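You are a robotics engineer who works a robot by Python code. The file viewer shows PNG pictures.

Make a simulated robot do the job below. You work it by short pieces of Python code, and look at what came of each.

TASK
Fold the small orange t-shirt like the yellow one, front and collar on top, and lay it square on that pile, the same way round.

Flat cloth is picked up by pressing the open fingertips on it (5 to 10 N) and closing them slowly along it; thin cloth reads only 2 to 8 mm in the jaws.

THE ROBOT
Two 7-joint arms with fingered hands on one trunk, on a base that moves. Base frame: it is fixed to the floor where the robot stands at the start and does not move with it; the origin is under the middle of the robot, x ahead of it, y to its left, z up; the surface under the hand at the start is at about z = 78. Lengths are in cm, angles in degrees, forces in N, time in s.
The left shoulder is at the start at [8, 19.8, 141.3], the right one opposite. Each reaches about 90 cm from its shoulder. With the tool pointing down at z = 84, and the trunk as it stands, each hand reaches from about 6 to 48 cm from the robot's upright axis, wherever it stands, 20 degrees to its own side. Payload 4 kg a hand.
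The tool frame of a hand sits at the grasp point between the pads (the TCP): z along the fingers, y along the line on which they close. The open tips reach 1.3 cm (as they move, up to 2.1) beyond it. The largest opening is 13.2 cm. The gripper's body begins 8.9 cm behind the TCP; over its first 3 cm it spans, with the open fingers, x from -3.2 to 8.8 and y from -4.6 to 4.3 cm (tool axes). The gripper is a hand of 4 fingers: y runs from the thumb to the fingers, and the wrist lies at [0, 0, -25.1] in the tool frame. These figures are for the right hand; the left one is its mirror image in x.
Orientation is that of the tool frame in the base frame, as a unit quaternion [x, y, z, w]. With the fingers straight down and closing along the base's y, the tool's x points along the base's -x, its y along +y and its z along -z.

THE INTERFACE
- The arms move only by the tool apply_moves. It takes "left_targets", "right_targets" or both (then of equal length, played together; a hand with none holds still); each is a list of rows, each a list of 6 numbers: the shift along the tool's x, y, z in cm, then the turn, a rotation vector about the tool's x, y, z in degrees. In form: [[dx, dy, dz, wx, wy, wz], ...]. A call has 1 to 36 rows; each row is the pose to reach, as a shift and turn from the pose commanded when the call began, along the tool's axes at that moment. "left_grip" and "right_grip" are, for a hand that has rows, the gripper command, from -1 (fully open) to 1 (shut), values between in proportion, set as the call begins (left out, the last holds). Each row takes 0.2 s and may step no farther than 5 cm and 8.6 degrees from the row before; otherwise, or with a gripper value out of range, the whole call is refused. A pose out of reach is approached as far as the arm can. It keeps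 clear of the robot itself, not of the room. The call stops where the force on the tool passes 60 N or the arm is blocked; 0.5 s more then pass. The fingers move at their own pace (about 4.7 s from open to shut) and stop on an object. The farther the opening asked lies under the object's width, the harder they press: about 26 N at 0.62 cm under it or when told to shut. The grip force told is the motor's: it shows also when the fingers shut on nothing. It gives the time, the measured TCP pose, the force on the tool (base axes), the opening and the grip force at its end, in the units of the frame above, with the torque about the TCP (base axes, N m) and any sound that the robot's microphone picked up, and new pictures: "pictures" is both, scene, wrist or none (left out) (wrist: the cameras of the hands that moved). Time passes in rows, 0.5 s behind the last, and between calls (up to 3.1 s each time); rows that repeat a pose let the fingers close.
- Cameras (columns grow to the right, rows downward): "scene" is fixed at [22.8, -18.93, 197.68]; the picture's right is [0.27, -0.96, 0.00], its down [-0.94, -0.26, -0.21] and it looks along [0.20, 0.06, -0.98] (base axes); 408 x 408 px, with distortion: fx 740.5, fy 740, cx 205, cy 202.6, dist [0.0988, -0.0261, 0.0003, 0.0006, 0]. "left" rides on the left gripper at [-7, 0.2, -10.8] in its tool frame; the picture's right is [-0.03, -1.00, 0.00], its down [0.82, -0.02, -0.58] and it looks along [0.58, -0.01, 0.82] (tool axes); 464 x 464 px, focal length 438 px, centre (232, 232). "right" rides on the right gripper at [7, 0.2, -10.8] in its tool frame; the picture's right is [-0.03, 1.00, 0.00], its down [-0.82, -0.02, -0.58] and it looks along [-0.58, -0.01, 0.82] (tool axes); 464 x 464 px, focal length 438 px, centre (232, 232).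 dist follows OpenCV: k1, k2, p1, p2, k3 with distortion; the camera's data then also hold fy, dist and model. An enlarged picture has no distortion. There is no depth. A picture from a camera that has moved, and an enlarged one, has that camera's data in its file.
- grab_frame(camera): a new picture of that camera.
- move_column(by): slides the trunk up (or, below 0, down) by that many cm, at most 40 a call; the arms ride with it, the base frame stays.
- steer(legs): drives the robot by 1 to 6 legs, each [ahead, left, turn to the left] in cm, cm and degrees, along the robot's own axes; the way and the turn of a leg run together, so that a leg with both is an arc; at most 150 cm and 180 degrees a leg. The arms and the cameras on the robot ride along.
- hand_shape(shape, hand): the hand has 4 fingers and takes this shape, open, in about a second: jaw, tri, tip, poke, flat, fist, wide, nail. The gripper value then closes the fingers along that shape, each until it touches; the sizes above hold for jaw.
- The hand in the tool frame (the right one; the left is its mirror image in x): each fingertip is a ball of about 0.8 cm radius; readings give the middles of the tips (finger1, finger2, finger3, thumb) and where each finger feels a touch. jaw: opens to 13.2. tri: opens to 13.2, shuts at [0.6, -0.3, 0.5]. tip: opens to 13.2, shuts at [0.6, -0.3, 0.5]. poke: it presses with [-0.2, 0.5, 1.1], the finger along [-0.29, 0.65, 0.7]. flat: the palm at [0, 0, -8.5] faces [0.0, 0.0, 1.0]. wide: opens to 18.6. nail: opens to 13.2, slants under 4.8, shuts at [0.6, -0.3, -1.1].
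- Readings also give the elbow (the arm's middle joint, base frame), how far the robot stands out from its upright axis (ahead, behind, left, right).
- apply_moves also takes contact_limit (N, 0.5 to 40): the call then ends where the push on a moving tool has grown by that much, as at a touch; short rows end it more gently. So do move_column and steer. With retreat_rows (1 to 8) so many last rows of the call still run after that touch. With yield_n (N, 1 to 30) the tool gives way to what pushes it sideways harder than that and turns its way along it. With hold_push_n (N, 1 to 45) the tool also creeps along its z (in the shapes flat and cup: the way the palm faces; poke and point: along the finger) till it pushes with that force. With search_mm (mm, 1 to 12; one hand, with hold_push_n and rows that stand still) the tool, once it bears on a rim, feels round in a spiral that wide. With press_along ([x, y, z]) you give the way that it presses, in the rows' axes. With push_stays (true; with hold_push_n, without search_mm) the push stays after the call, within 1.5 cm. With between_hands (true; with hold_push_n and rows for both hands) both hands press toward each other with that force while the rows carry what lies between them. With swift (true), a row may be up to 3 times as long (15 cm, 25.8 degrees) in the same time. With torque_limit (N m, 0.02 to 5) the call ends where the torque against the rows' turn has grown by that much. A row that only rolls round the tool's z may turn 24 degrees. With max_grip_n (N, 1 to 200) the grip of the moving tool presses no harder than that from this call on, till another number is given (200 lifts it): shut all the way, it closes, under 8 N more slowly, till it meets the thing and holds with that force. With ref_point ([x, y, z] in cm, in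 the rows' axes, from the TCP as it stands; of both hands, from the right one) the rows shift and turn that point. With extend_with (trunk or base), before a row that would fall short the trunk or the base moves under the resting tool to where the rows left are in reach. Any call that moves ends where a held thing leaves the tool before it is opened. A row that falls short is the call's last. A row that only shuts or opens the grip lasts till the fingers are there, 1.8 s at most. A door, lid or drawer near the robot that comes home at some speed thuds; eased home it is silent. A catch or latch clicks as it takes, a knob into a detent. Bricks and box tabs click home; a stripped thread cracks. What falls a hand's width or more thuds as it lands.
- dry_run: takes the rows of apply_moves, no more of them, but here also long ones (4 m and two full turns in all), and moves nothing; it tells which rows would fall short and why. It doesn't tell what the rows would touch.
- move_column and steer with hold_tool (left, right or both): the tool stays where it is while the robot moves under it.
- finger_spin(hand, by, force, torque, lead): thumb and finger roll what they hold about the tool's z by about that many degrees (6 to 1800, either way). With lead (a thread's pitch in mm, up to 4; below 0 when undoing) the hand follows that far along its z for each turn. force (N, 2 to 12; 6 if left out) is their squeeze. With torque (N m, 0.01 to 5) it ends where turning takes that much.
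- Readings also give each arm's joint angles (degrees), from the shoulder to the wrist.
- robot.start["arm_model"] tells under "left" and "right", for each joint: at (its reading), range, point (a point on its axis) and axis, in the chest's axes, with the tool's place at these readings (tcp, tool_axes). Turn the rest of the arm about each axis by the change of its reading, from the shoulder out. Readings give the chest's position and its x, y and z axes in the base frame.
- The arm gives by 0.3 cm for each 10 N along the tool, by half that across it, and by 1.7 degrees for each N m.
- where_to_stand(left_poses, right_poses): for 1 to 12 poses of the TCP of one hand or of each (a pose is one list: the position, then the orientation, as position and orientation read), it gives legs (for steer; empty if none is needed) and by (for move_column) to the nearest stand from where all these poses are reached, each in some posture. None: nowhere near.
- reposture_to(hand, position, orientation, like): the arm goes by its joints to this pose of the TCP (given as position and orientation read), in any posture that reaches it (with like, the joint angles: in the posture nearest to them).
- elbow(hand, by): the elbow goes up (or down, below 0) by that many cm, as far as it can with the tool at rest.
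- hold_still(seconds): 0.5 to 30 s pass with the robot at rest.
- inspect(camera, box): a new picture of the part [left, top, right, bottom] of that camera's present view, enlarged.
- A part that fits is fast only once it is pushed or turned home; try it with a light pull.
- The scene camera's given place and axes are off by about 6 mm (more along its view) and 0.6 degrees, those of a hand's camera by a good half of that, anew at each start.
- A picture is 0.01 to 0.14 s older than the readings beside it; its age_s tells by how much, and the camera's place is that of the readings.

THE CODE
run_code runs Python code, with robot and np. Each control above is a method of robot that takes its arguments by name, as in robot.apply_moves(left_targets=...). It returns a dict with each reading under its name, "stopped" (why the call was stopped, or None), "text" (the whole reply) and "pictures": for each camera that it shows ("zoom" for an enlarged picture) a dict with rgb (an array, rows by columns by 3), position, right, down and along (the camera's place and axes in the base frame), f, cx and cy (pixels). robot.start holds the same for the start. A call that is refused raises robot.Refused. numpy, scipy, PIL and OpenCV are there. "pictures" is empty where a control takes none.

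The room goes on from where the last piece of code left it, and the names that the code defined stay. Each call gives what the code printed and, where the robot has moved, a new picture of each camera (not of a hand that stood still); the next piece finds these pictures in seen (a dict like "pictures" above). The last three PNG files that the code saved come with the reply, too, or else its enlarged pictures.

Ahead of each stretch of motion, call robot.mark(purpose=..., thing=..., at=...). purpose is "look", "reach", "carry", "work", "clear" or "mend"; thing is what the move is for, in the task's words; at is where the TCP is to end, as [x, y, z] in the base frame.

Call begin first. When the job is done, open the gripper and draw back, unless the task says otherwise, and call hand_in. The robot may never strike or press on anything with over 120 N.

Request:
begin()

```text
The code runs in /workdir/runs/start0.
t: 0.0
left_position: [38.85, -1.79, 100.35]
left_orientation: [0.0, 1.0, 0.0, 0.0]
left_ft_force: [0.0, 0.0, 0.0]
left_moment: [0.0, 0.0, 0.0]
left_gripper_width: 13.2
left_finger_force: 0.0
left_shape: jaw
left_fingertips: [[-1.78, 7.46, 0.55], [1.73, 7.39, 0.53], [1.83, -7.47, 0.47], [-1.71, -7.32, 0.45]]
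left_joint angles: [-34.9, -29.1, 82.0, 55.5, 127.0, 138.7, -108.1]
left_elbow: [14.1, 15.5, 119.4]
right_position: [33.18, -35.55, 100.28]
right_orientation: [0.0, 1.0, 0.001, -0.001]
right_ft_force: [0.0, 0.0, 0.0]
right_moment: [0.0, 0.0, 0.0]
right_gripper_width: 13.2
right_finger_force: 0.0
right_shape: jaw
right_fingertips: [[1.85, 7.34, 0.46], [-1.8, 7.43, 0.53], [-1.79, -7.34, 0.51], [1.76, -7.42, 0.48]]
right_joint angles: [32.1, -41.3, 71.2, 85.0, 115.3, 153.5, -6.9]
right_elbow: [8.3, -20.0, 115.9]
trunk travel left (down, up): [-82.3, 1.7]
robot x, y, heading: [0.5, -0.08, -0.3]
stands out: [48.0, 28.0, 32.0, 44.0]
chest position: [0.16, -0.1, 141.31]
chest axes: [[1.0, 0.0, -0.0011], [0.0, 1.0, 0.0007], [0.0011, -0.0007, 1.0]]
at 0 s; pictures: scene, right, left
```

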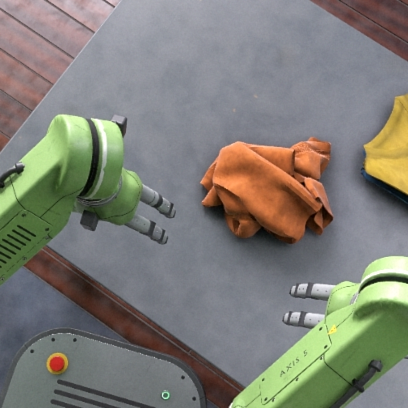

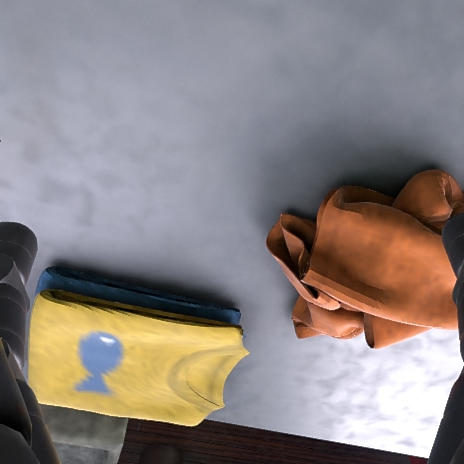

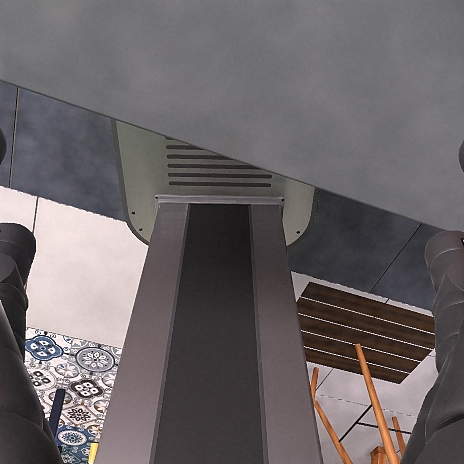

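```python
import numpy as np, cv2, os
from PIL import Image
print(robot.start.keys())
for k,v in robot.start['pictures'].items():
    print(k,{a:(b if a!='rgb' else b.shape) for a,b in v.items()})
print(robot.start['arm_model'])
def save(rgb,name,s=2):
    im=Image.fromarray(rgb.astype(np.uint8))
    if s!=1: im=im.resize((int(im.width*s),int(im.height*s)),Image.LANCZOS)
    im.save(name)
save(robot.start['pictures']['scene']['rgb'],'s0.png',2.5)
save(robot.start['pictures']['right']['rgb'],'r0.png',2.5)
print(os.getcwd())
```

```text
dict_keys(['stopped', 'text', 't', 'left_position', 'left_orientation', 'left_ft_force', 'left_moment', 'left_gripper_width', 'left_finger_force', 'left_shape', 'left_fingertips', 'left_joint angles', 'left_elbow', 'right_position', 'right_orientation', 'right_ft_force', 'right_moment', 'right_gripper_width', 'right_finger_force', 'right_shape', 'right_fingertips', 'right_joint angles', 'right_elbow', 'trunk travel left (down, up)', 'robot x, y, heading', 'stands out', 'chest position', 'chest axes', 'pictures', 'arm_model'])
scene {'position': array([ 22.8 , -18.93, 197.68]), 'right': array([ 0.2688, -0.9632,  0.    ]), 'down': array([-0.9416, -0.2628, -0.2105]), 'along': array([ 0.2027,  0.0566, -0.9776]), 'f': 740.5, 'cx': 205.0, 'cy': 202.6, 'fy': 740.0, 'dist': array([ 0.0988, -0.0261,  0.0003,  0.0006,  0.    ]), 'model': 'radial', 'age_s': 0.095, 'rgb': (408, 408, 3)}
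right {'position': array([ 26.14, -35.41, 111.07]), 'right': array([0.0254, 0.9997, 0.0022]), 'down': array([ 0.8171, -0.0221,  0.576 ]), 'along': array([ 0.5759, -0.0128, -0.8174]), 'f': 437.8, 'cx': 232.0, 'cy': 232.0, 'age_s': 0.107, 'rgb': (464, 464, 3)}
left {'position': array([ 45.9 ,  -1.61, 111.19]), 'right': array([ 0.0255, -0.9997, -0.001 ]), 'down': array([-0.8152, -0.0214,  0.5787]), 'along': array([-0.5785, -0.0139, -0.8155]), 'f': 437.8, 'cx': 232.0, 'cy': 232.0, 'age_s': 0.078, 'rgb': (464, 464, 3)}
{'left': {'at': [-34.94, -29.14, 81.99, 55.45, 126.97, 138.74, -108.1], 'range': [[-107.0, 107.0], [-66.0, 124.0], [-26.0, 95.0], [2.0, 147.0], [-164.0, 164.0], [-164.0, 164.0], [-172.0, 172.0]], 'point': [[7.83, 19.86, 10.01], [7.84, 19.85, 0.01], [1.15, 24.52, -14.67], [13.92, 15.61, -21.92], [22.44, 9.65, -22.26], [38.59, -1.63, -15.72], [38.6, -1.64, -22.72]], 'axis': [[-0.0011, 0.0007, 1.0], [-0.5727, -0.8197, -0.0001], [-0.5727, -0.8197, -0.0001], [-0.5727, -0.8197, -0.0001], [-0.7779, 0.5436, -0.3152], [-0.2696, 0.8236, 0.499], [-0.0015, 0.001, 1.0]], 'slides': [False, False, False, False, False, False, False], 'tcp': [38.62, -1.65, -40.86], 'tool_axes': [[-1.0, 0.0001, -0.0015], [0.0001, 1.0, -0.001], [0.0015, -0.001, -1.0]]}, 'right': {'at': [32.15, -41.33, 71.21, 84.96, 115.3, 153.46, -6.87], 'range': [[-107.0, 107.0], [-66.0, 124.0], [-26.0, 95.0], [2.0, 147.0], [-164.0, 164.0], [-164.0, 164.0], [-172.0, 172.0]], 'point': [[7.83, -19.65, 10.04], [7.84, -19.66, 0.04], [-1.53, -13.76, -12.59], [8.21, -19.89, -25.34], [16.99, -25.41, -24.49], [32.92, -35.42, -15.75], [32.93, -35.42, -22.75]], 'axis': [[0.0011, -0.0007, -1.0], [-0.5321, -0.8467, 0.0], [-0.5321, -0.8467, 0.0], [-0.5321, -0.8467, 0.0], [0.7678, -0.4826, 0.4214], [0.8602, -0.1036, -0.4992],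 [0.0011, 0.0003, -1.0]], 'slides': [False, False, False, False, False, False, False], 'tcp': [32.95, -35.41, -40.89], 'tool_axes': [[-1.0, 0.0003, -0.0011], [0.0003, 1.0, 0.0004], [0.0011, 0.0003, -1.0]]}}
/workdir/runs/start0
at 0 s; pictures: s0.png, r0.png
```

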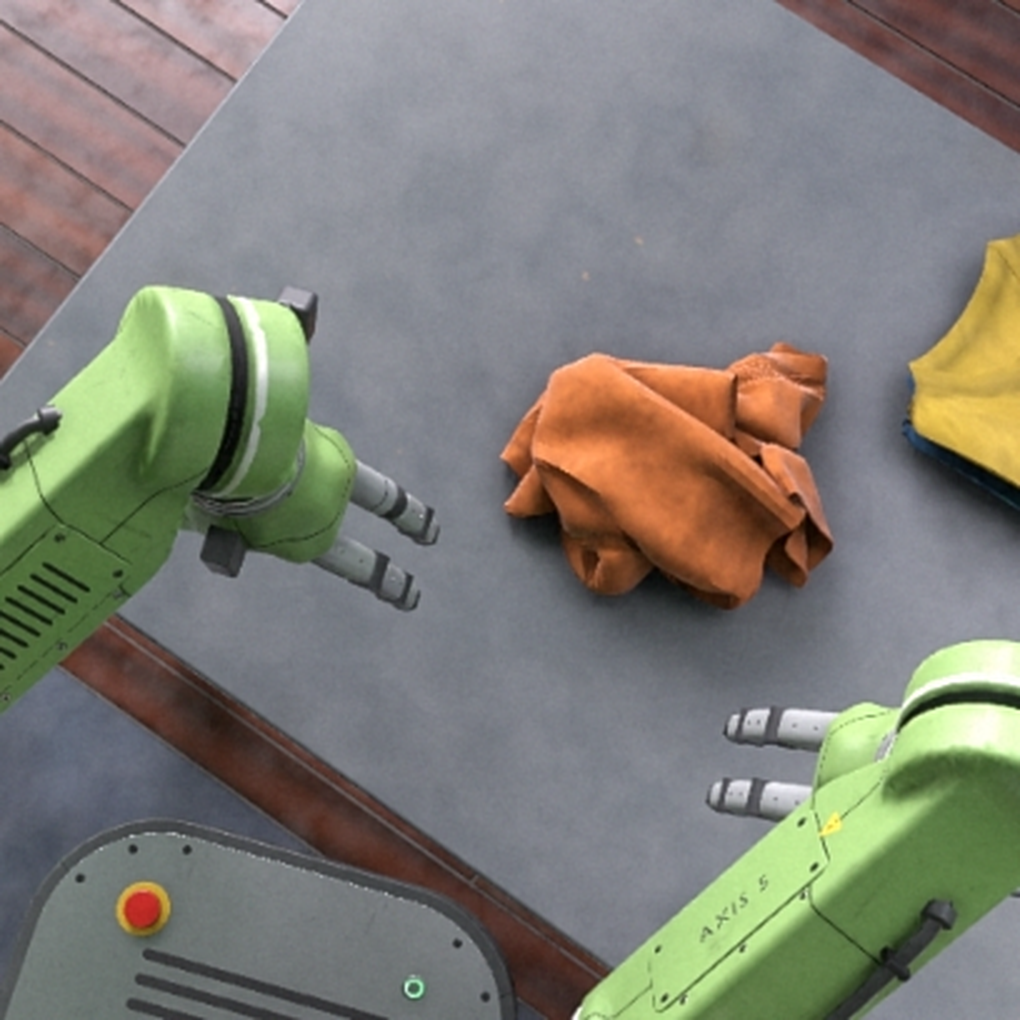

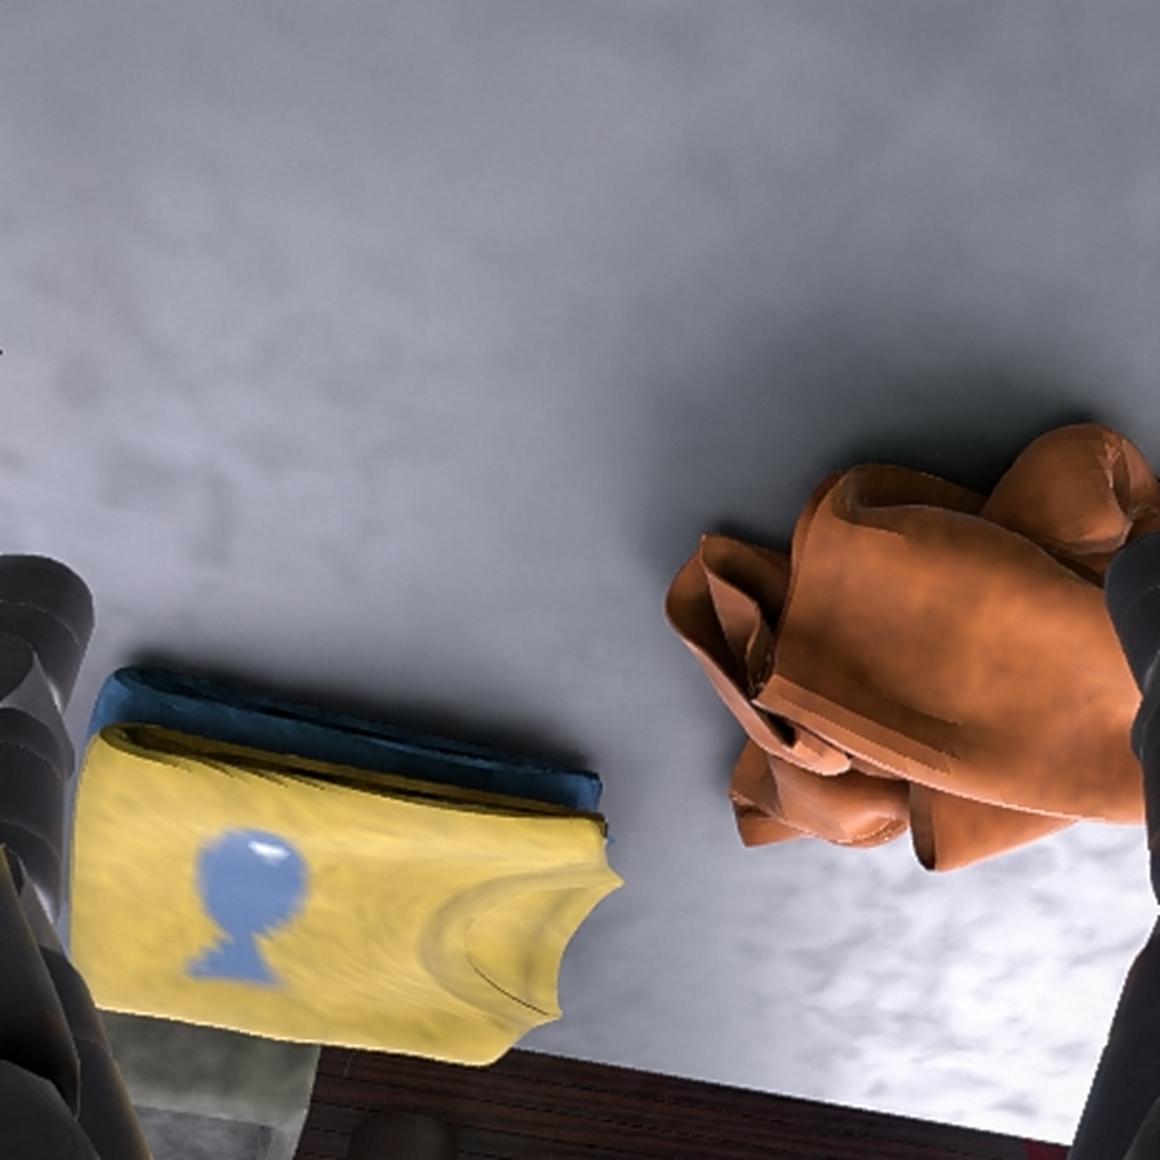

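```python
from scipy.spatial.transform import Rotation as Rot
from PIL import ImageDraw
def proj(cam,P):
    P=np.asarray(P,float); d=P-np.array(cam['position'])
    x=d@np.array(cam['right']); y=d@np.array(cam['down']); z=d@np.array(cam['along'])
    z=np.where(z>1e-3,z,np.nan)
    x=x/z;y=y/z
    if cam.get('dist') is not None:
        k1,k2,p1,p2,k3=cam['dist']; r2=x*x+y*y
        rad=1+k1*r2+k2*r2*r2+k3*r2**3
        x,y=x*rad+2*p1*x*y+p2*(r2+2*x*x), y*rad+p1*(r2+2*y*y)+2*p2*x*y
    return np.stack([cam['f']*x+cam['cx'], cam.get('fy',cam['f'])*y+cam['cy']],-1)
def ray(cam,u,v):
    x=(u-cam['cx'])/cam['f']; y=(v-cam['cy'])/cam.get('fy',cam['f'])
    if cam.get('dist') is not None:
        p=cv2.undistortPoints(np.array([[[x,y]]],float),np.eye(3),np.array(cam['dist'],float))[0,0]; x,y=p
    d=np.array(cam['along'])+x*np.array(cam['right'])+y*np.array(cam['down'])
    return np.array(cam['position'],float),d/np.linalg.norm(d)
def px2w(cam,u,v,z=78):
    o,d=ray(cam,u,v); return o+d*(z-o[2])/d[2]
def tri(*obs):
    A=np.zeros((3,3));b=np.zeros(3);rs=[]
    for cam,u,v in obs:
        o,d=ray(cam,u,v);M=np.eye(3)-np.outer(d,d);A+=M;b+=M@o;rs.append((o,M))
    p=np.linalg.solve(A,b)
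    return p,[round(float(np.linalg.norm(M@(p-o))),2) for o,M in rs]
def topdown(cam,xr=(10,95),yr=(-80,30),z=78,s=10,grid=5,name=None):
    # up = +x, left = +y
    H=int((xr[1]-xr[0])*s);W=int((yr[1]-yr[0])*s)
    X=xr[1]-(np.arange(H)+.5)/s;Y=yr[1]-(np.arange(W)+.5)/s
    P=np.stack([np.repeat(X[:,None],W,1),np.repeat(Y[None],H,0),np.full((H,W),z)],-1)
    uv=np.nan_to_num(proj(cam,P),nan=-100).astype(np.float32)
    im=cv2.remap(cam['rgb'].astype(np.uint8),uv[...,0]-0.5,uv[...,1]-0.5,cv2.INTER_CUBIC)
    im=Image.fromarray(im);d=ImageDraw.Draw(im,'RGBA')
    if grid:
        for x in range(int(np.ceil(xr[0]/grid)*grid),int(xr[1])+1,grid):
            d.line([(0,(xr[1]-x)*s),(W,(xr[1]-x)*s)],fill=(255,255,255,70 if x%10==0 else 35));d.text((2,(xr[1]-x)*s-11),str(x),fill=(255,255,0,255))
        for y in range(int(np.ceil(yr[0]/grid)*grid),int(yr[1])+1,grid):
            d.line([((yr[1]-y)*s,0),((yr[1]-y)*s,H)],fill=(255,255,255,70 if y%10==0 else 35));d.text(((yr[1]-y)*s+2,2),str(y),fill=(255,255,0,255))
    if name: im.save(name)
    return im
P0=robot.start['pictures']
topdown(P0['scene'],name='t1.png');topdown(P0['right'],name='t2.png')
topdown(P0['left'],xr=(-10,50),yr=(-40,40),name='t3.png')
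```

```text
at 0 s; pictures: t1.png, t2.png, t3.png
```

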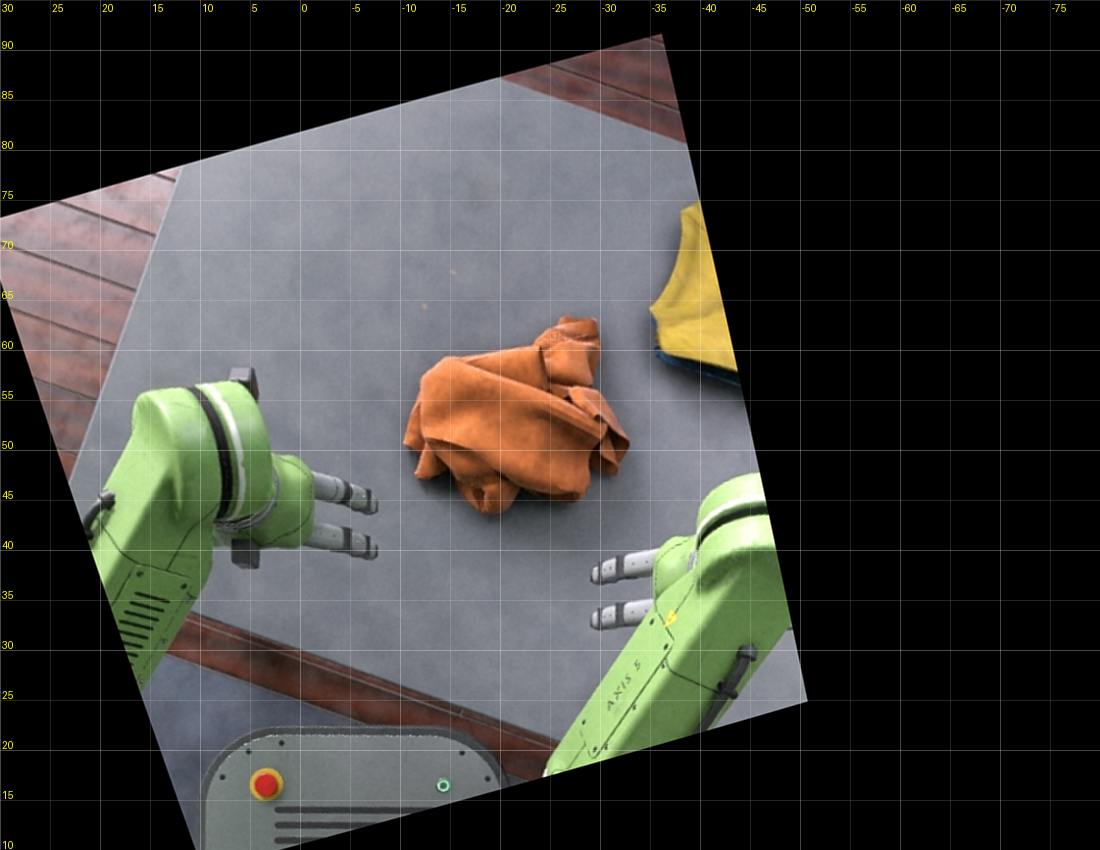

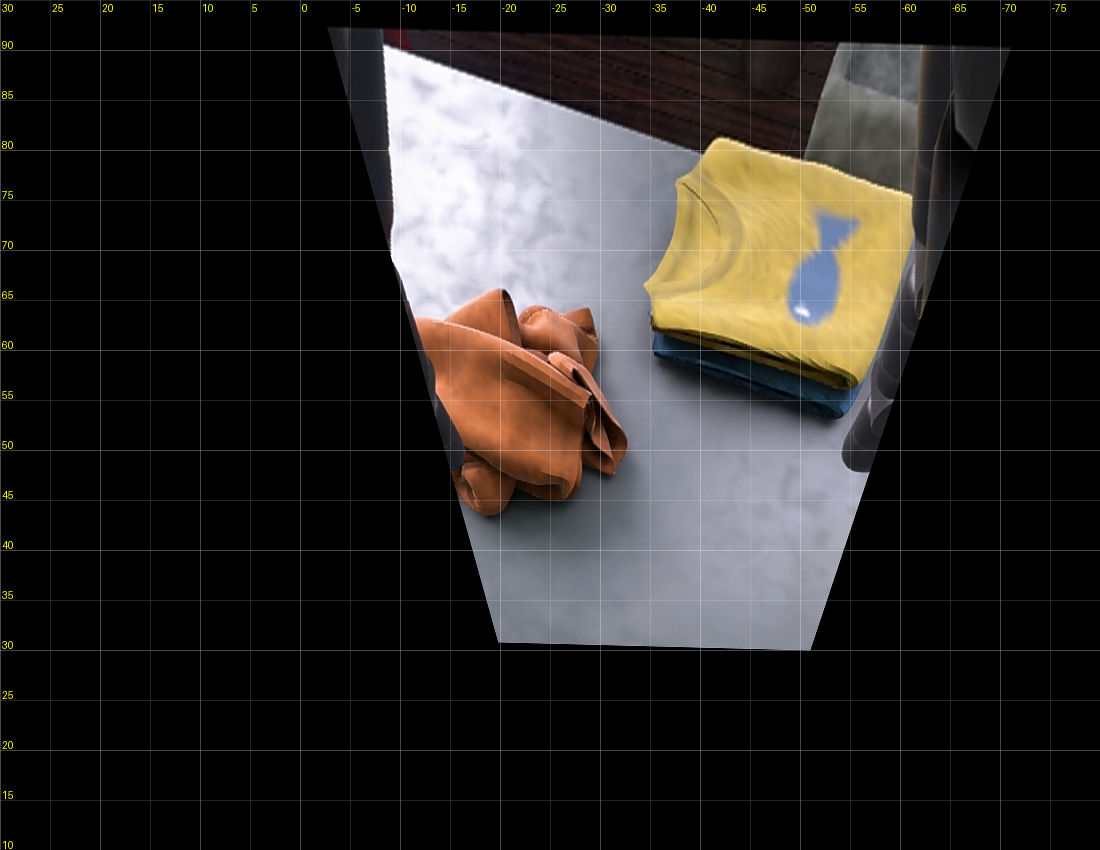

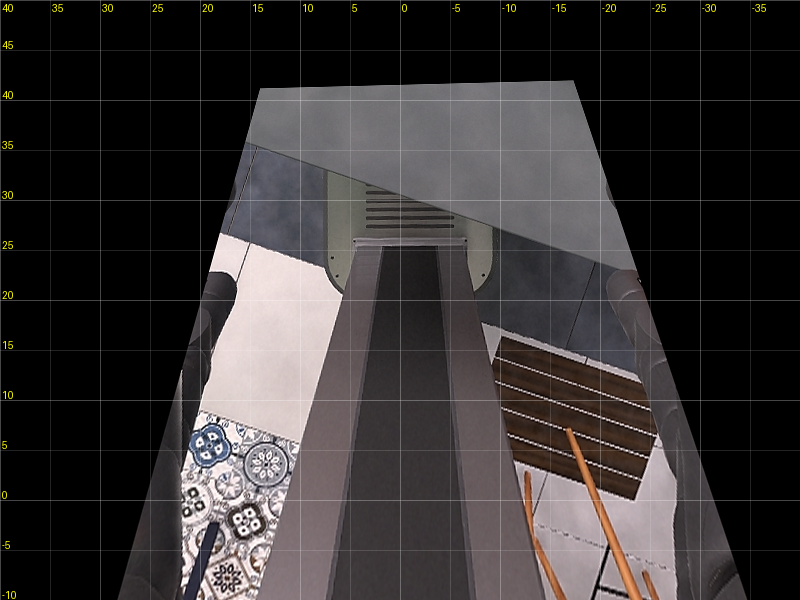

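```python
def zoom(cam,box,name,s=1):
    r=robot.inspect(camera=cam,box=[int(b) for b in box]); z=r['pictures']['zoom']; save(z['rgb'],name,s); return z
zs=zoom('scene',[190,115,340,265],'z1.png',2)
print({a:(b if a!='rgb' else b.shape) for a,b in zs.items()})
zr=zoom('right',[254,150,464,360],'z2.png',2)
zy=zoom('right',[20,210,270,460],'z3.png',2)
```

```text
{'position': array([ 22.8 , -18.93, 197.68]), 'right': array([ 0.2688, -0.9632,  0.    ]), 'down': array([-0.9416, -0.2628, -0.2105]), 'along': array([ 0.2027,  0.0566, -0.9776]), 'f': 2015.1, 'cx': 41.3, 'cy': 238.1, 'age_s': 0.095, 'rgb': (408, 408, 3)}
at 0 s; pictures: z1.png, z2.png, z3.png
```

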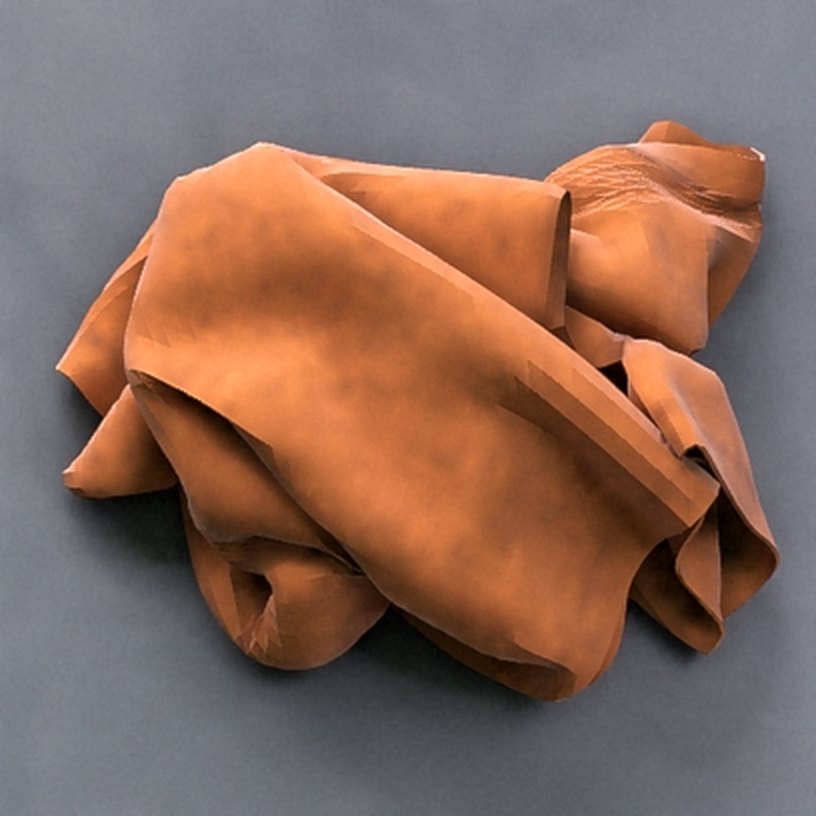

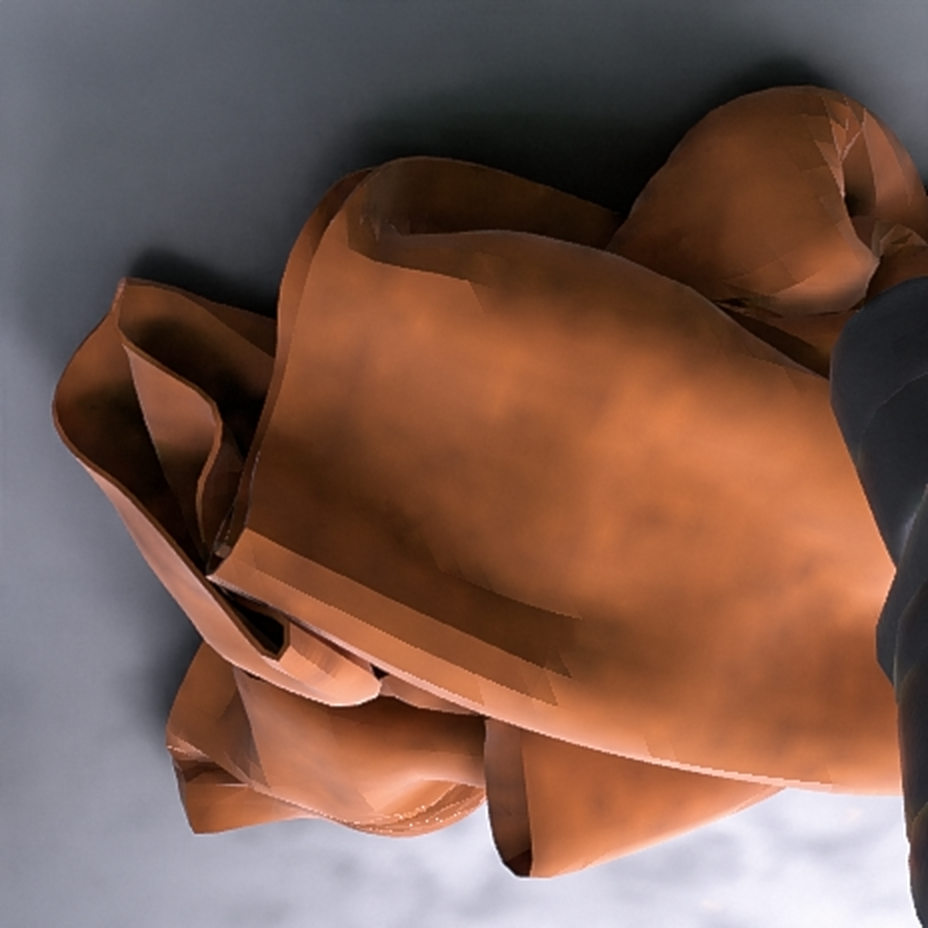

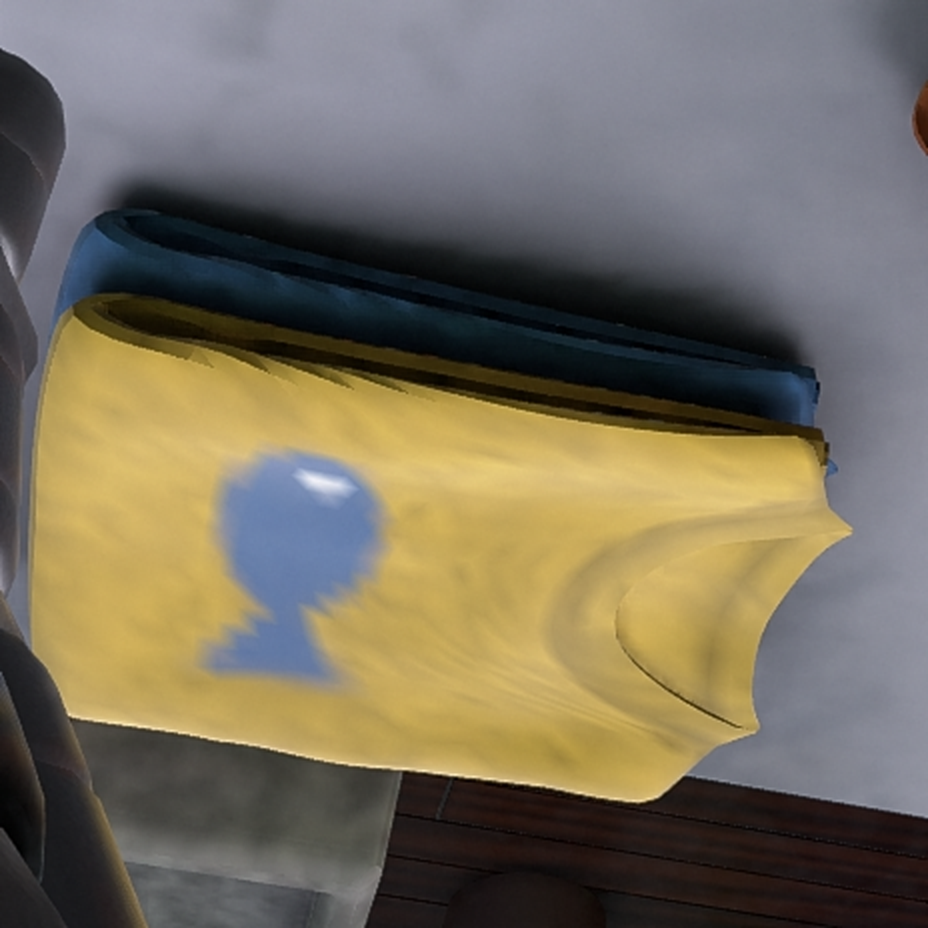

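```python
S=P0['scene'];Rc=P0['right']
TH=np.radians(-19.0)
U=np.array([np.cos(TH),np.sin(TH),0]);V=np.array([-np.sin(TH),np.cos(TH),0]);Z=np.array([0,0,1.])
def uv(p): p=np.asarray(p,float);return np.array([p@U,p@V,p[2]])
def W(u,v,z): return u*U+v*V+z*Z
np.set_printoptions(precision=2,suppress=True,linewidth=160)
zsy=zoom('scene',[328,85,408,215],'z1.png',2)
for nm,a,b in [('near collar tip',(364,146),(249.2,353.2)),('far collar tip',(395,96),(224,406.8))]:
    p,e=tri((S,*a),(Rc,*b));print(nm,p,e,uv(p))
for nm,a,b in [('top corner',(718,487),(210,577)),('low tip',(710,652),(124,281)),('roll',(565,190),(528,876)),('far',(764,152),(195,832)),('bend',(778,560),(54,405)),('fold',(572,697),(375,168)),('e',(692,450),(278,657))]:
    p,e=tri((zs,a[0]/2,a[1]/2),(zr,b[0]/2,b[1]/2));print(nm,p,e,uv(p))
# table edges
for a in [(105/2.5,615/2.5),(605/2.5,968/2.5),(775/2.5,0),(1020/2.5,152/2.5),(300/2.5,0),(0,380/2.5)]:
    p=px2w(S,*a,78);print(p,uv(p))
for a in [(0,80),(464,228)]:
    p=px2w(P0['left'],*a,78);print('L',p,uv(p))
for a in [(515/2.5,1050/2.5),(1070/2.5,1146/2.5)]:
    p=px2w(Rc,*a,78);print('R',p,uv(p))
for z in (80,81,82,83):
    print(z,[uv(px2w(zy,a/2,b/2,z))[:2] for a,b in [(75,318),(68,716),(650,800),(812,440),(852,530),(757,730)]])
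```

```text
near collar tip [ 63.1  -34.55  80.82] [0.08, 0.08] [ 70.91 -12.12  80.82]
far collar tip [ 72.91 -37.52  80.61] [0.05, 0.05] [ 81.15 -11.74  80.61]
top corner [ 51.22 -30.12  82.95] [0.07, 0.07] [ 58.23 -11.8   82.95]
low tip [ 47.35 -31.51  78.37] [0.1, 0.1] [ 55.03 -14.38  78.37]
roll [ 58.11 -23.46  84.69] [0.19, 0.19] [62.59 -3.26 84.69]
far [ 62.65 -29.3   79.35] [0.12, 0.12] [68.77 -7.31 79.35]
bend [ 50.74 -32.85  77.94] [0.12, 0.12] [ 58.67 -14.54  77.94]
fold [ 44.33 -27.45  79.92] [0.51, 0.51] [ 50.85 -11.52  79.92]
e [ 51.66 -29.01  84.7 ] [0.03, 0.03] [ 58.29 -10.61  84.7 ]
[33.54 11.57 78.  ] [27.95 21.86 78.  ]
[ 20.78 -25.48  78.  ] [ 27.95 -17.32  78.  ]
[ 87.29 -19.89  78.  ] [89.01  9.61 78.  ]
[ 80.76 -38.68  78.  ] [ 88.96 -10.28  78.  ]
[78.43 11.98 78.  ] [70.26 36.86 78.  ]
[46.75 23.21 78.  ] [36.64 37.17 78.  ]
L [35.81 15.49 78.  ] [28.81 26.3  78.  ]
L [ 23.37 -23.57  78.  ] [ 29.77 -14.68  78.  ]
R [ 79.8  -40.15  78.  ] [ 88.53 -11.98  78.  ]
R [90.54 -8.41 78.  ] [88.35 21.52 78.  ]
80 [array([ 69.84, -33.71]), array([ 87.88, -32.86]), array([ 86.95, -13.75]), array([ 68.47, -13.98]), array([ 71.72, -11.7 ]), array([ 82.  , -11.46])]
81 [array([ 68.75, -33.43]), array([ 86.22, -32.61]), array([ 85.32, -14.11]), array([ 67.43, -14.34]), array([ 70.58, -12.13]), array([ 80.53, -11.89])]
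82 [array([ 67.67, -33.15]), array([ 84.56, -32.35]), array([ 83.69, -14.47]), array([ 66.4 , -14.69]), array([ 69.44, -12.56]), array([ 79.05, -12.33])]
83 [array([ 66.59, -32.87]), array([ 82.9, -32.1]), array([ 82.06, -14.83]), array([ 65.36, -15.04]), array([ 68.3 , -12.98]), array([ 77.58, -12.76])]
at 0 s; pictures: z1.png
```

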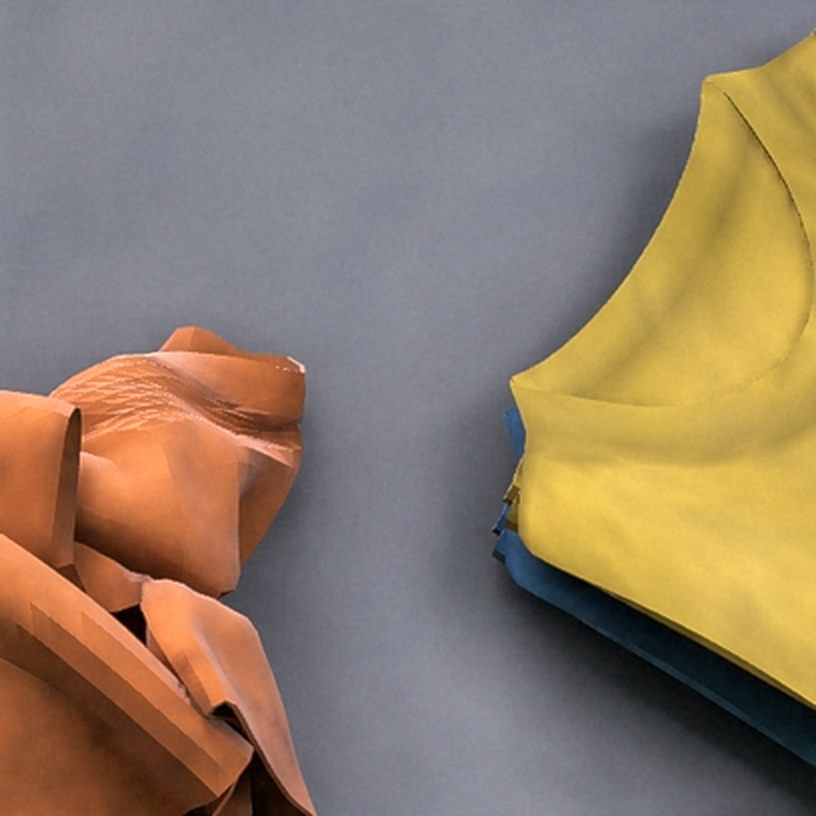

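```python
za=zoom('scene',[272,172,340,240],'z1.png',2.2)
zb=zoom('right',[260,205,360,305],'z2.png',2)
zc=zoom('scene',[195,165,275,245],'z3.png',2.2)
```

```text
at 0 s; pictures: z1.png, z2.png, z3.png
```

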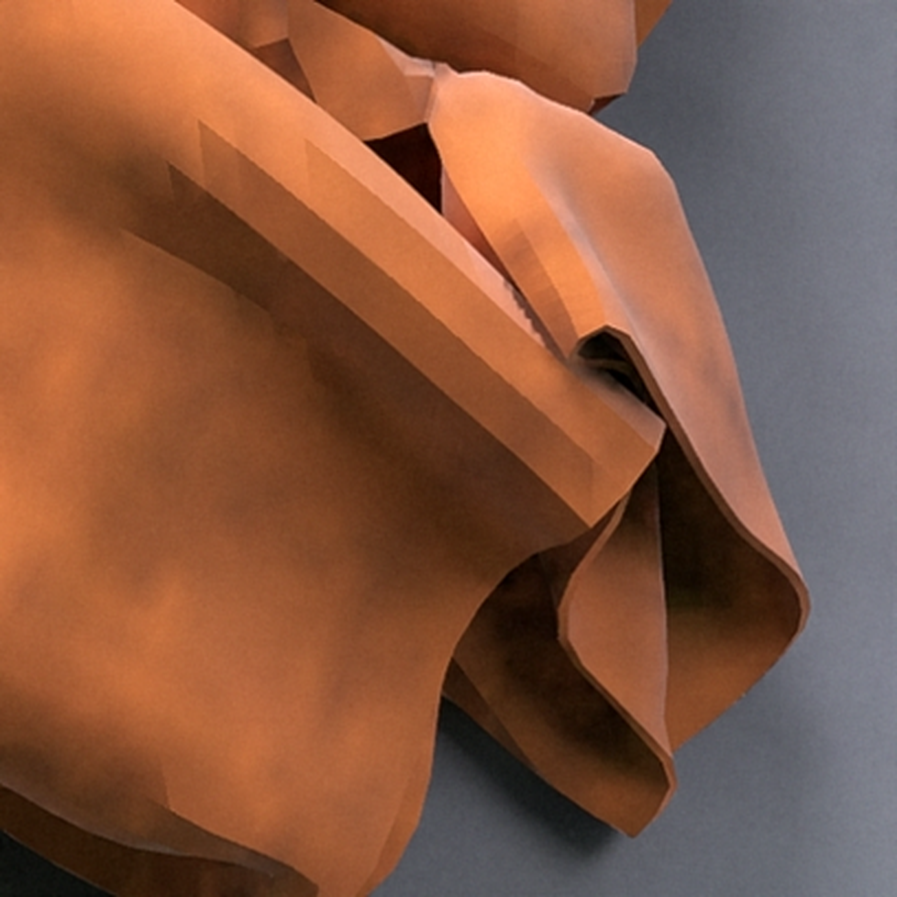

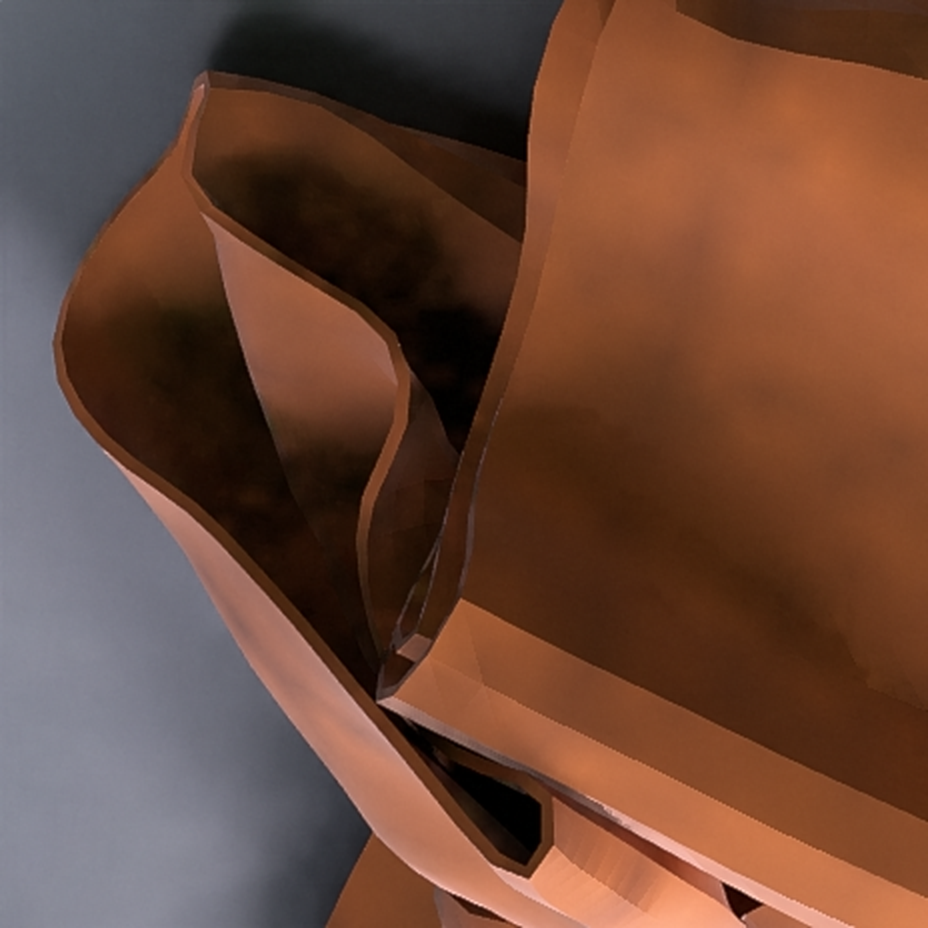

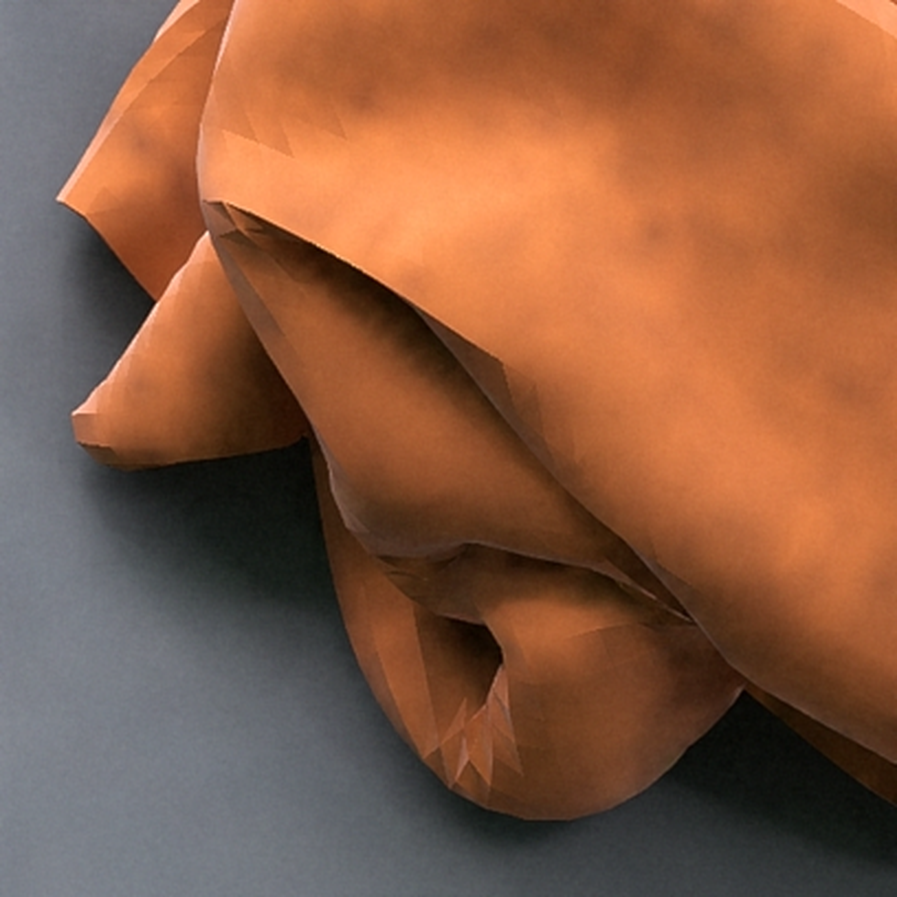

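```python
from scipy.optimize import least_squares
AM=robot.start['arm_model']
def fk(h,q):
    m=AM[h];R=np.eye(3);t=np.zeros(3);pts=[]
    for i in range(7):
        a=np.array(m['axis'][i]);a=a/np.linalg.norm(a);p=np.array(m['point'][i])
        pts.append(R@p+t)
        Ri=Rot.from_rotvec(a*np.radians(q[i]-m['at'][i])).as_matrix()
        t=R@(p-Ri@p)+t;R=R@Ri
    return R@np.array(m['tcp'])+t,R@np.array(m['tool_axes']).T,np.array(pts)
def ik(h,p,Rm,q0=None,tries=1):
    m=AM[h];rg=np.array(m['range']);lo=rg[:,0]+2;hi=rg[:,1]-2
    best=None
    for k in range(tries):
        qs=np.array(m['at'] if q0 is None else q0,float) if k==0 else np.random.uniform(lo,hi)
        qs=np.clip(qs,lo+.1,hi-.1)
        def f(q):
            a,b,_=fk(h,q);return np.r_[a-p,Rot.from_matrix(b@Rm.T).as_rotvec()*30,(q-qs)*0.001]
        s=least_squares(f,qs,bounds=(lo,hi),max_nfev=60)
        e=np.linalg.norm(s.fun[:6])
        if best is None or e<best[1]: best=(s.x,e)
        if e<0.1:break
    return best
RD=np.diag([-1.,1,-1])
for dz in (-62,-52,-42,-34):
    for x in (30,40,50,55,60,65,70):
        q,e=ik('right',np.array([x,-10,dz]),RD,tries=1)
        print(dz,x,round(e,1),q.round(0),fk('right',q)[2][3].round(0))
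```

```text
-62 30 0.0 [-24. -36.  38.  82. 149. 101.  82.] [  3. -22. -30.]
-62 40 0.0 [-17. -18.  35.  68. 148. 103.  74.] [ 11. -19. -31.]
-62 50 0.0 [-13.   6.  26.  51. 150.  99.  73.] [ 21. -17. -29.]
-62 55 0.0 [-12.  21.  17.  40. 152.  93.  74.] [ 27. -16. -27.]
-62 60 0.0 [-11.  50.  -7.  21. 159.  76.  79.] [ 34. -15. -20.]
-62 65 3.3 [-10.  57. -12.  19. 161.  71.  80.] [ 36. -15. -19.]
-62 70 6.8 [ -9.  58. -12.  19. 161.  68.  80.] [ 36. -15. -18.]
-52 30 0.0 [-24. -40.  43.  99. 135. 127.  69.] [  2. -22. -29.]
-52 40 0.0 [-17. -22.  44.  81. 134. 128.  61.] [ 11. -19. -30.]
-52 50 0.0 [-13.  -1.  37.  63. 137. 123.  60.] [ 20. -17. -28.]
-52 55 0.0 [-12.  12.  31.  53. 140. 118.  62.] [ 25. -16. -26.]
-52 60 0.0 [-11.  27.  21.  42. 144. 110.  65.] [ 30. -16. -23.]
-52 65 0.0 [-10.  51.   2.  27. 151.  95.  71.] [ 36. -15. -18.]
-52 70 3.0 [ -9.  66. -12.  19. 156.  83.  75.] [ 39. -15. -14.]
-42 30 0.0 [-24. -44.  56. 105. 108. 162.  41.] [  4. -22. -28.]
-42 40 0.0 [-17. -24.  55.  86. 108. 162.  34.] [ 13. -18. -28.]
-42 50 0.0 [-13.  -2.  46.  69. 117. 152.  40.] [ 21. -17. -26.]
-42 55 0.0 [-12.  11.  40.  60. 123. 144.  45.] [ 26. -16. -24.]
-42 60 0.0 [-11.  24.  32.  50. 130. 135.  50.] [ 30. -16. -22.]
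-42 65 0.0 [-10.  40.  19.  39. 138. 123.  57.] [ 35. -15. -18.]
-42 70 0.3 [ -9.  75. -12.  19. 150.  98.  69.] [ 40. -15.  -9.]
-34 30 0.8 [-24. -64.  91.  91. 108. 162.  41.] [  4. -21. -21.]
-34 40 0.2 [-17. -40.  93.  65. 108. 162.  34.] [ 12. -18. -20.]
-34 50 0.0 [-13.  -8.  75.  50. 108. 162.  31.] [ 22. -16. -20.]
-34 55 0.0 [-12.   9.  58.  51. 108. 162.  29.] [ 27. -16. -20.]
-34 60 0.0 [-10.  26.  39.  51. 112. 157.  33.] [ 31. -15. -19.]
-34 65 0.0 [-10.  41.  26.  42. 125. 141.  45.] [ 35. -15. -16.]
-34 70 0.0 [ -9.  64.   6.  28. 138. 121.  57.] [ 40. -15. -10.]
at 0 s; pictures: none, as the robot has not moved
```

```python
from scipy.spatial.transform import Slerp
from scipy.interpolate import PchipInterpolator
ST=dict(robot.start)
def upd(r,show=True):
    global ST
    ST.update({k:v for k,v in r.items() if k!='pictures'})
    if show:
        print('t',r.get('t'),'stopped',r.get('stopped'))
        for h in ('left','right'):
            if h+'_position' in r:
                Rm=Rot.from_quat(r[h+'_orientation']).as_matrix()
                print(' ',h,'uvz',uv(r[h+'_position']),'z',uv(Rm[:,2]),'y',uv(Rm[:,1]),'F',uv(r[h+'_ft_force']),'w',r[h+'_gripper_width'],'gf',r[h+'_finger_force'],'q',np.round(r[h+'_joint angles']),'elb',uv(r[h+'_elbow']).round())
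    return r
def pose(h): return np.array(ST[h+'_position'],float),Rot.from_quat(ST[h+'_orientation'])
def ori(yaw=0,tilt=0,az=0):
    # yaw about the vertical in the table frame; the fingers lean by tilt towards azimuth az (0 = +u, 90 = +v)
    R0=Rot.from_euler('z',TH+np.radians(yaw))*Rot.from_matrix(RD)
    d=np.cos(np.radians(az))*U+np.sin(np.radians(az))*V
    return Rot.from_rotvec(np.cross(d,Z)*np.radians(tilt))*R0
def grip(w): return float(np.clip(1-2*w/13.2,-1,1))
def traj(wps,step=3.5,astep=7.0,n=None,ease=True):
    # wps: {hand:[(uvz,Rot or None),...]} all of equal length; smooth path through them
    hs=list(wps);K=len(wps[hs[0]]);Ps={};Rs={}
    for h in hs:
        p0,r0=pose(h);P=[p0];R=[r0]
        for p,r in wps[h]:
            P.append(P[-1] if p is None else W(*p));R.append(R[-1] if r is None else r)
        Ps[h]=np.array(P);Rs[h]=R
    cost=np.array([max(max(np.linalg.norm(Ps[h][i+1]-Ps[h][i])/step,np.degrees((Rs[h][i].inv()*Rs[h][i+1]).magnitude())/astep) for h in hs) for i in range(K)])+1e-3
    s=np.r_[0,np.cumsum(cost)]
    N=n or max(1,int(np.ceil(s[-1]*(1.15 if ease else 1))))
    while True:
        t=np.arange(1,N+1)/N
        if ease and N>3:
            w=np.minimum(1,np.minimum(np.arange(N)+1,N-np.arange(N))/2.5);t=np.cumsum(w)/w.sum()
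        ss=np.clip(t*s[-1],0,s[-1]);out={};ok=True
        for h in hs:
            Puv=np.array([uv(p) for p in Ps[h]])
            P=np.array([W(*p) for p in PchipInterpolator(s,Puv)(ss)]);R=Slerp(s,Rot.concatenate(Rs[h]))(ss)
            out[h]=(P,R)
            PP=np.vstack([Ps[h][:1],P]);RR=Rot.concatenate([Rs[h][0],R])
            if np.linalg.norm(np.diff(PP,axis=0),axis=1).max()>4.9 or np.degrees((RR[:-1].inv()*RR[1:]).magnitude()).max()>8.4: ok=False
        if ok: return out
        N+=1
def rows(h,P,R):
    p0,r0=pose(h)
    return np.c_[r0.inv().apply(P-p0),np.degrees((r0.inv()*R).as_rotvec())].tolist()
def go(wps,step=3.5,astep=7.0,n=None,ease=True,dry=False,hold=0,show=True,**kw):
    T=traj(wps,step,astep,n,ease);N=len(next(iter(T.values()))[0])
    if dry:
        idx=np.unique(np.linspace(0,N-1,min(N,36)).round().astype(int))
        r=robot.dry_run(**{h+'_targets':rows(h,T[h][0][idx],T[h][1][idx]) for h in T});print(N,'rows:',r['text'][:900]);return r
    nch=int(np.ceil((N+hold)/36));cuts=np.linspace(0,N,nch+1).round().astype(int)
    for a,b in zip(cuts[:-1],cuts[1:]):
        args={h+'_targets':rows(h,T[h][0][a:b],T[h][1][a:b]) for h in T}
        if b==N and hold:
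            for k in args: args[k]=args[k]+[args[k][-1]]*hold
        r=upd(robot.apply_moves(**args,**kw),show and b==N)
        if r['stopped']:
            print('STOP',r['stopped']);break
    return r
robot.mark(purpose='reach',thing='orange t-shirt',at=W(58,-9,92).tolist())
# arc: the mean heading is about -9.5 degrees
tgt=W(4,5,0)[:2]-np.array([0.5,-0.08]);a=np.radians(-9.65)
leg=[tgt[0]*np.cos(a)+tgt[1]*np.sin(a),-tgt[0]*np.sin(a)+tgt[1]*np.cos(a),-18.7];print(leg)
r=upd(robot.steer(legs=[leg]));print(r['text'])
```

```text
[np.float64(4.252846632162785), np.float64(4.2787652062534915), -18.7]
t 2.3 stopped None
  left uvz [ 42.13   3.39 100.4 ] z [-0.  0. -1.] y [-0.01  1.    0.  ] F [ 0.61 -0.85 -1.1 ] w 13.2 gf 0.1 q [ -35.  -30.   84.   54.  127.  139. -108.] elb [ 17.  21. 120.]
  right uvz [ 36.84 -30.4  100.34] z [-0.  0. -1.] y [-0.01  1.    0.  ] F [0.5 0.7 0.4] w 13.2 gf 0.0 q [ 32. -40.  70.  86. 112. 157. -10.] elb [ 12. -15. 115.]
t: 2.3
left_position: [40.94, -10.51, 100.4]
left_orientation: [0.16, 0.987, 0.001, 0.0]
left_ft_force: [0.3, -1.0, -1.1]
left_moment: [0.15, 0.1, 0.21]
left_gripper_width: 13.2
left_finger_force: 0.1
left_shape: jaw
left_fingertips: [[-1.78, 7.46, 0.55], [1.73, 7.39, 0.53], [1.83, -7.47, 0.47], [-1.71, -7.32, 0.45]]
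left_joint angles: [-35.0, -29.9, 83.9, 54.1, 127.1, 138.6, -107.9]
left_elbow: [23.0, 13.8, 119.5]
right_position: [24.93, -40.74, 100.34]
right_orientation: [0.16, 0.987, 0.002, 0.0]
right_ft_force: [0.7, 0.5, 0.4]
right_moment: [0.12, 0.05, 0.1]
right_gripper_width: 13.2
right_finger_force: 0.0
right_shape: jaw
right_fingertips: [[1.85, 7.34, 0.46], [-1.8, 7.43, 0.53], [-1.79, -7.34, 0.51], [1.76, -7.42, 0.48]]
right_joint angles: [32.2, -40.4, 70.2, 86.3, 112.3, 156.9, -10.0]
right_elbow: [6.6, -18.2, 115.4]
trunk travel left (down, up): [-81.9, 2.1]
robot x, y, heading: [4.74, 3.54, -18.2]
stands out: [48.0, 28.0, 32.0, 44.0]
chest position: [4.78, 3.28, 140.96]
chest axes: [[0.949, -0.3153, 0.0], [0.3153, 0.949, 0.0015], [-0.0004, -0.0014, 1.0]]
at 2 s; pictures: scene, right, left
```

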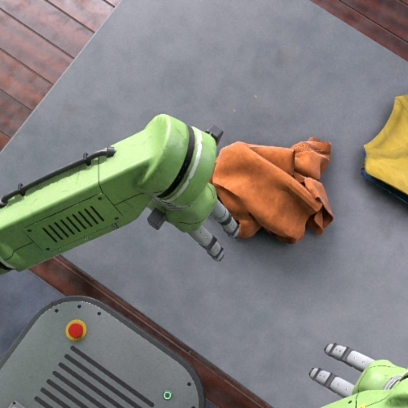

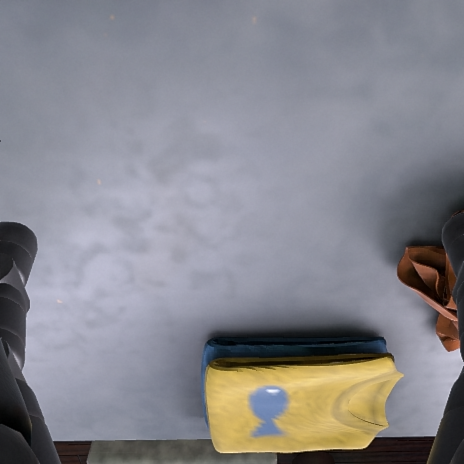

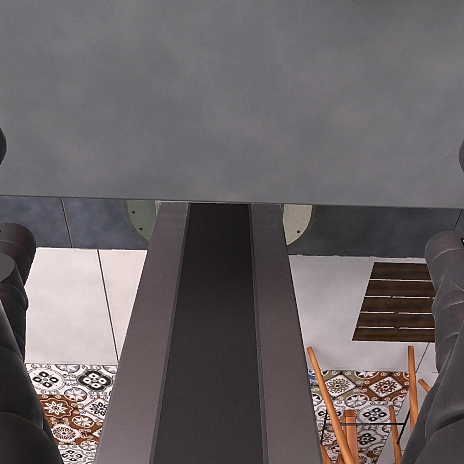

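```python
zy2=zoom('right',[190,240,414,464],'z1.png',2)
zr2=zoom('right',[364,235,464,335],'z2.png',2)
print({a:(b if a!='rgb' else b.shape) for a,b in zy2.items()})
```

```text
{'position': array([ 18.28, -38.42, 111.12]), 'right': array([0.34, 0.94, 0.  ]), 'down': array([ 0.77, -0.28,  0.58]), 'along': array([ 0.54, -0.19, -0.82]), 'f': 906.9, 'cx': 87.0, 'cy': -16.6, 'age_s': 0.097, 'rgb': (464, 464, 3)}
at 2 s; pictures: z1.png, z2.png
```

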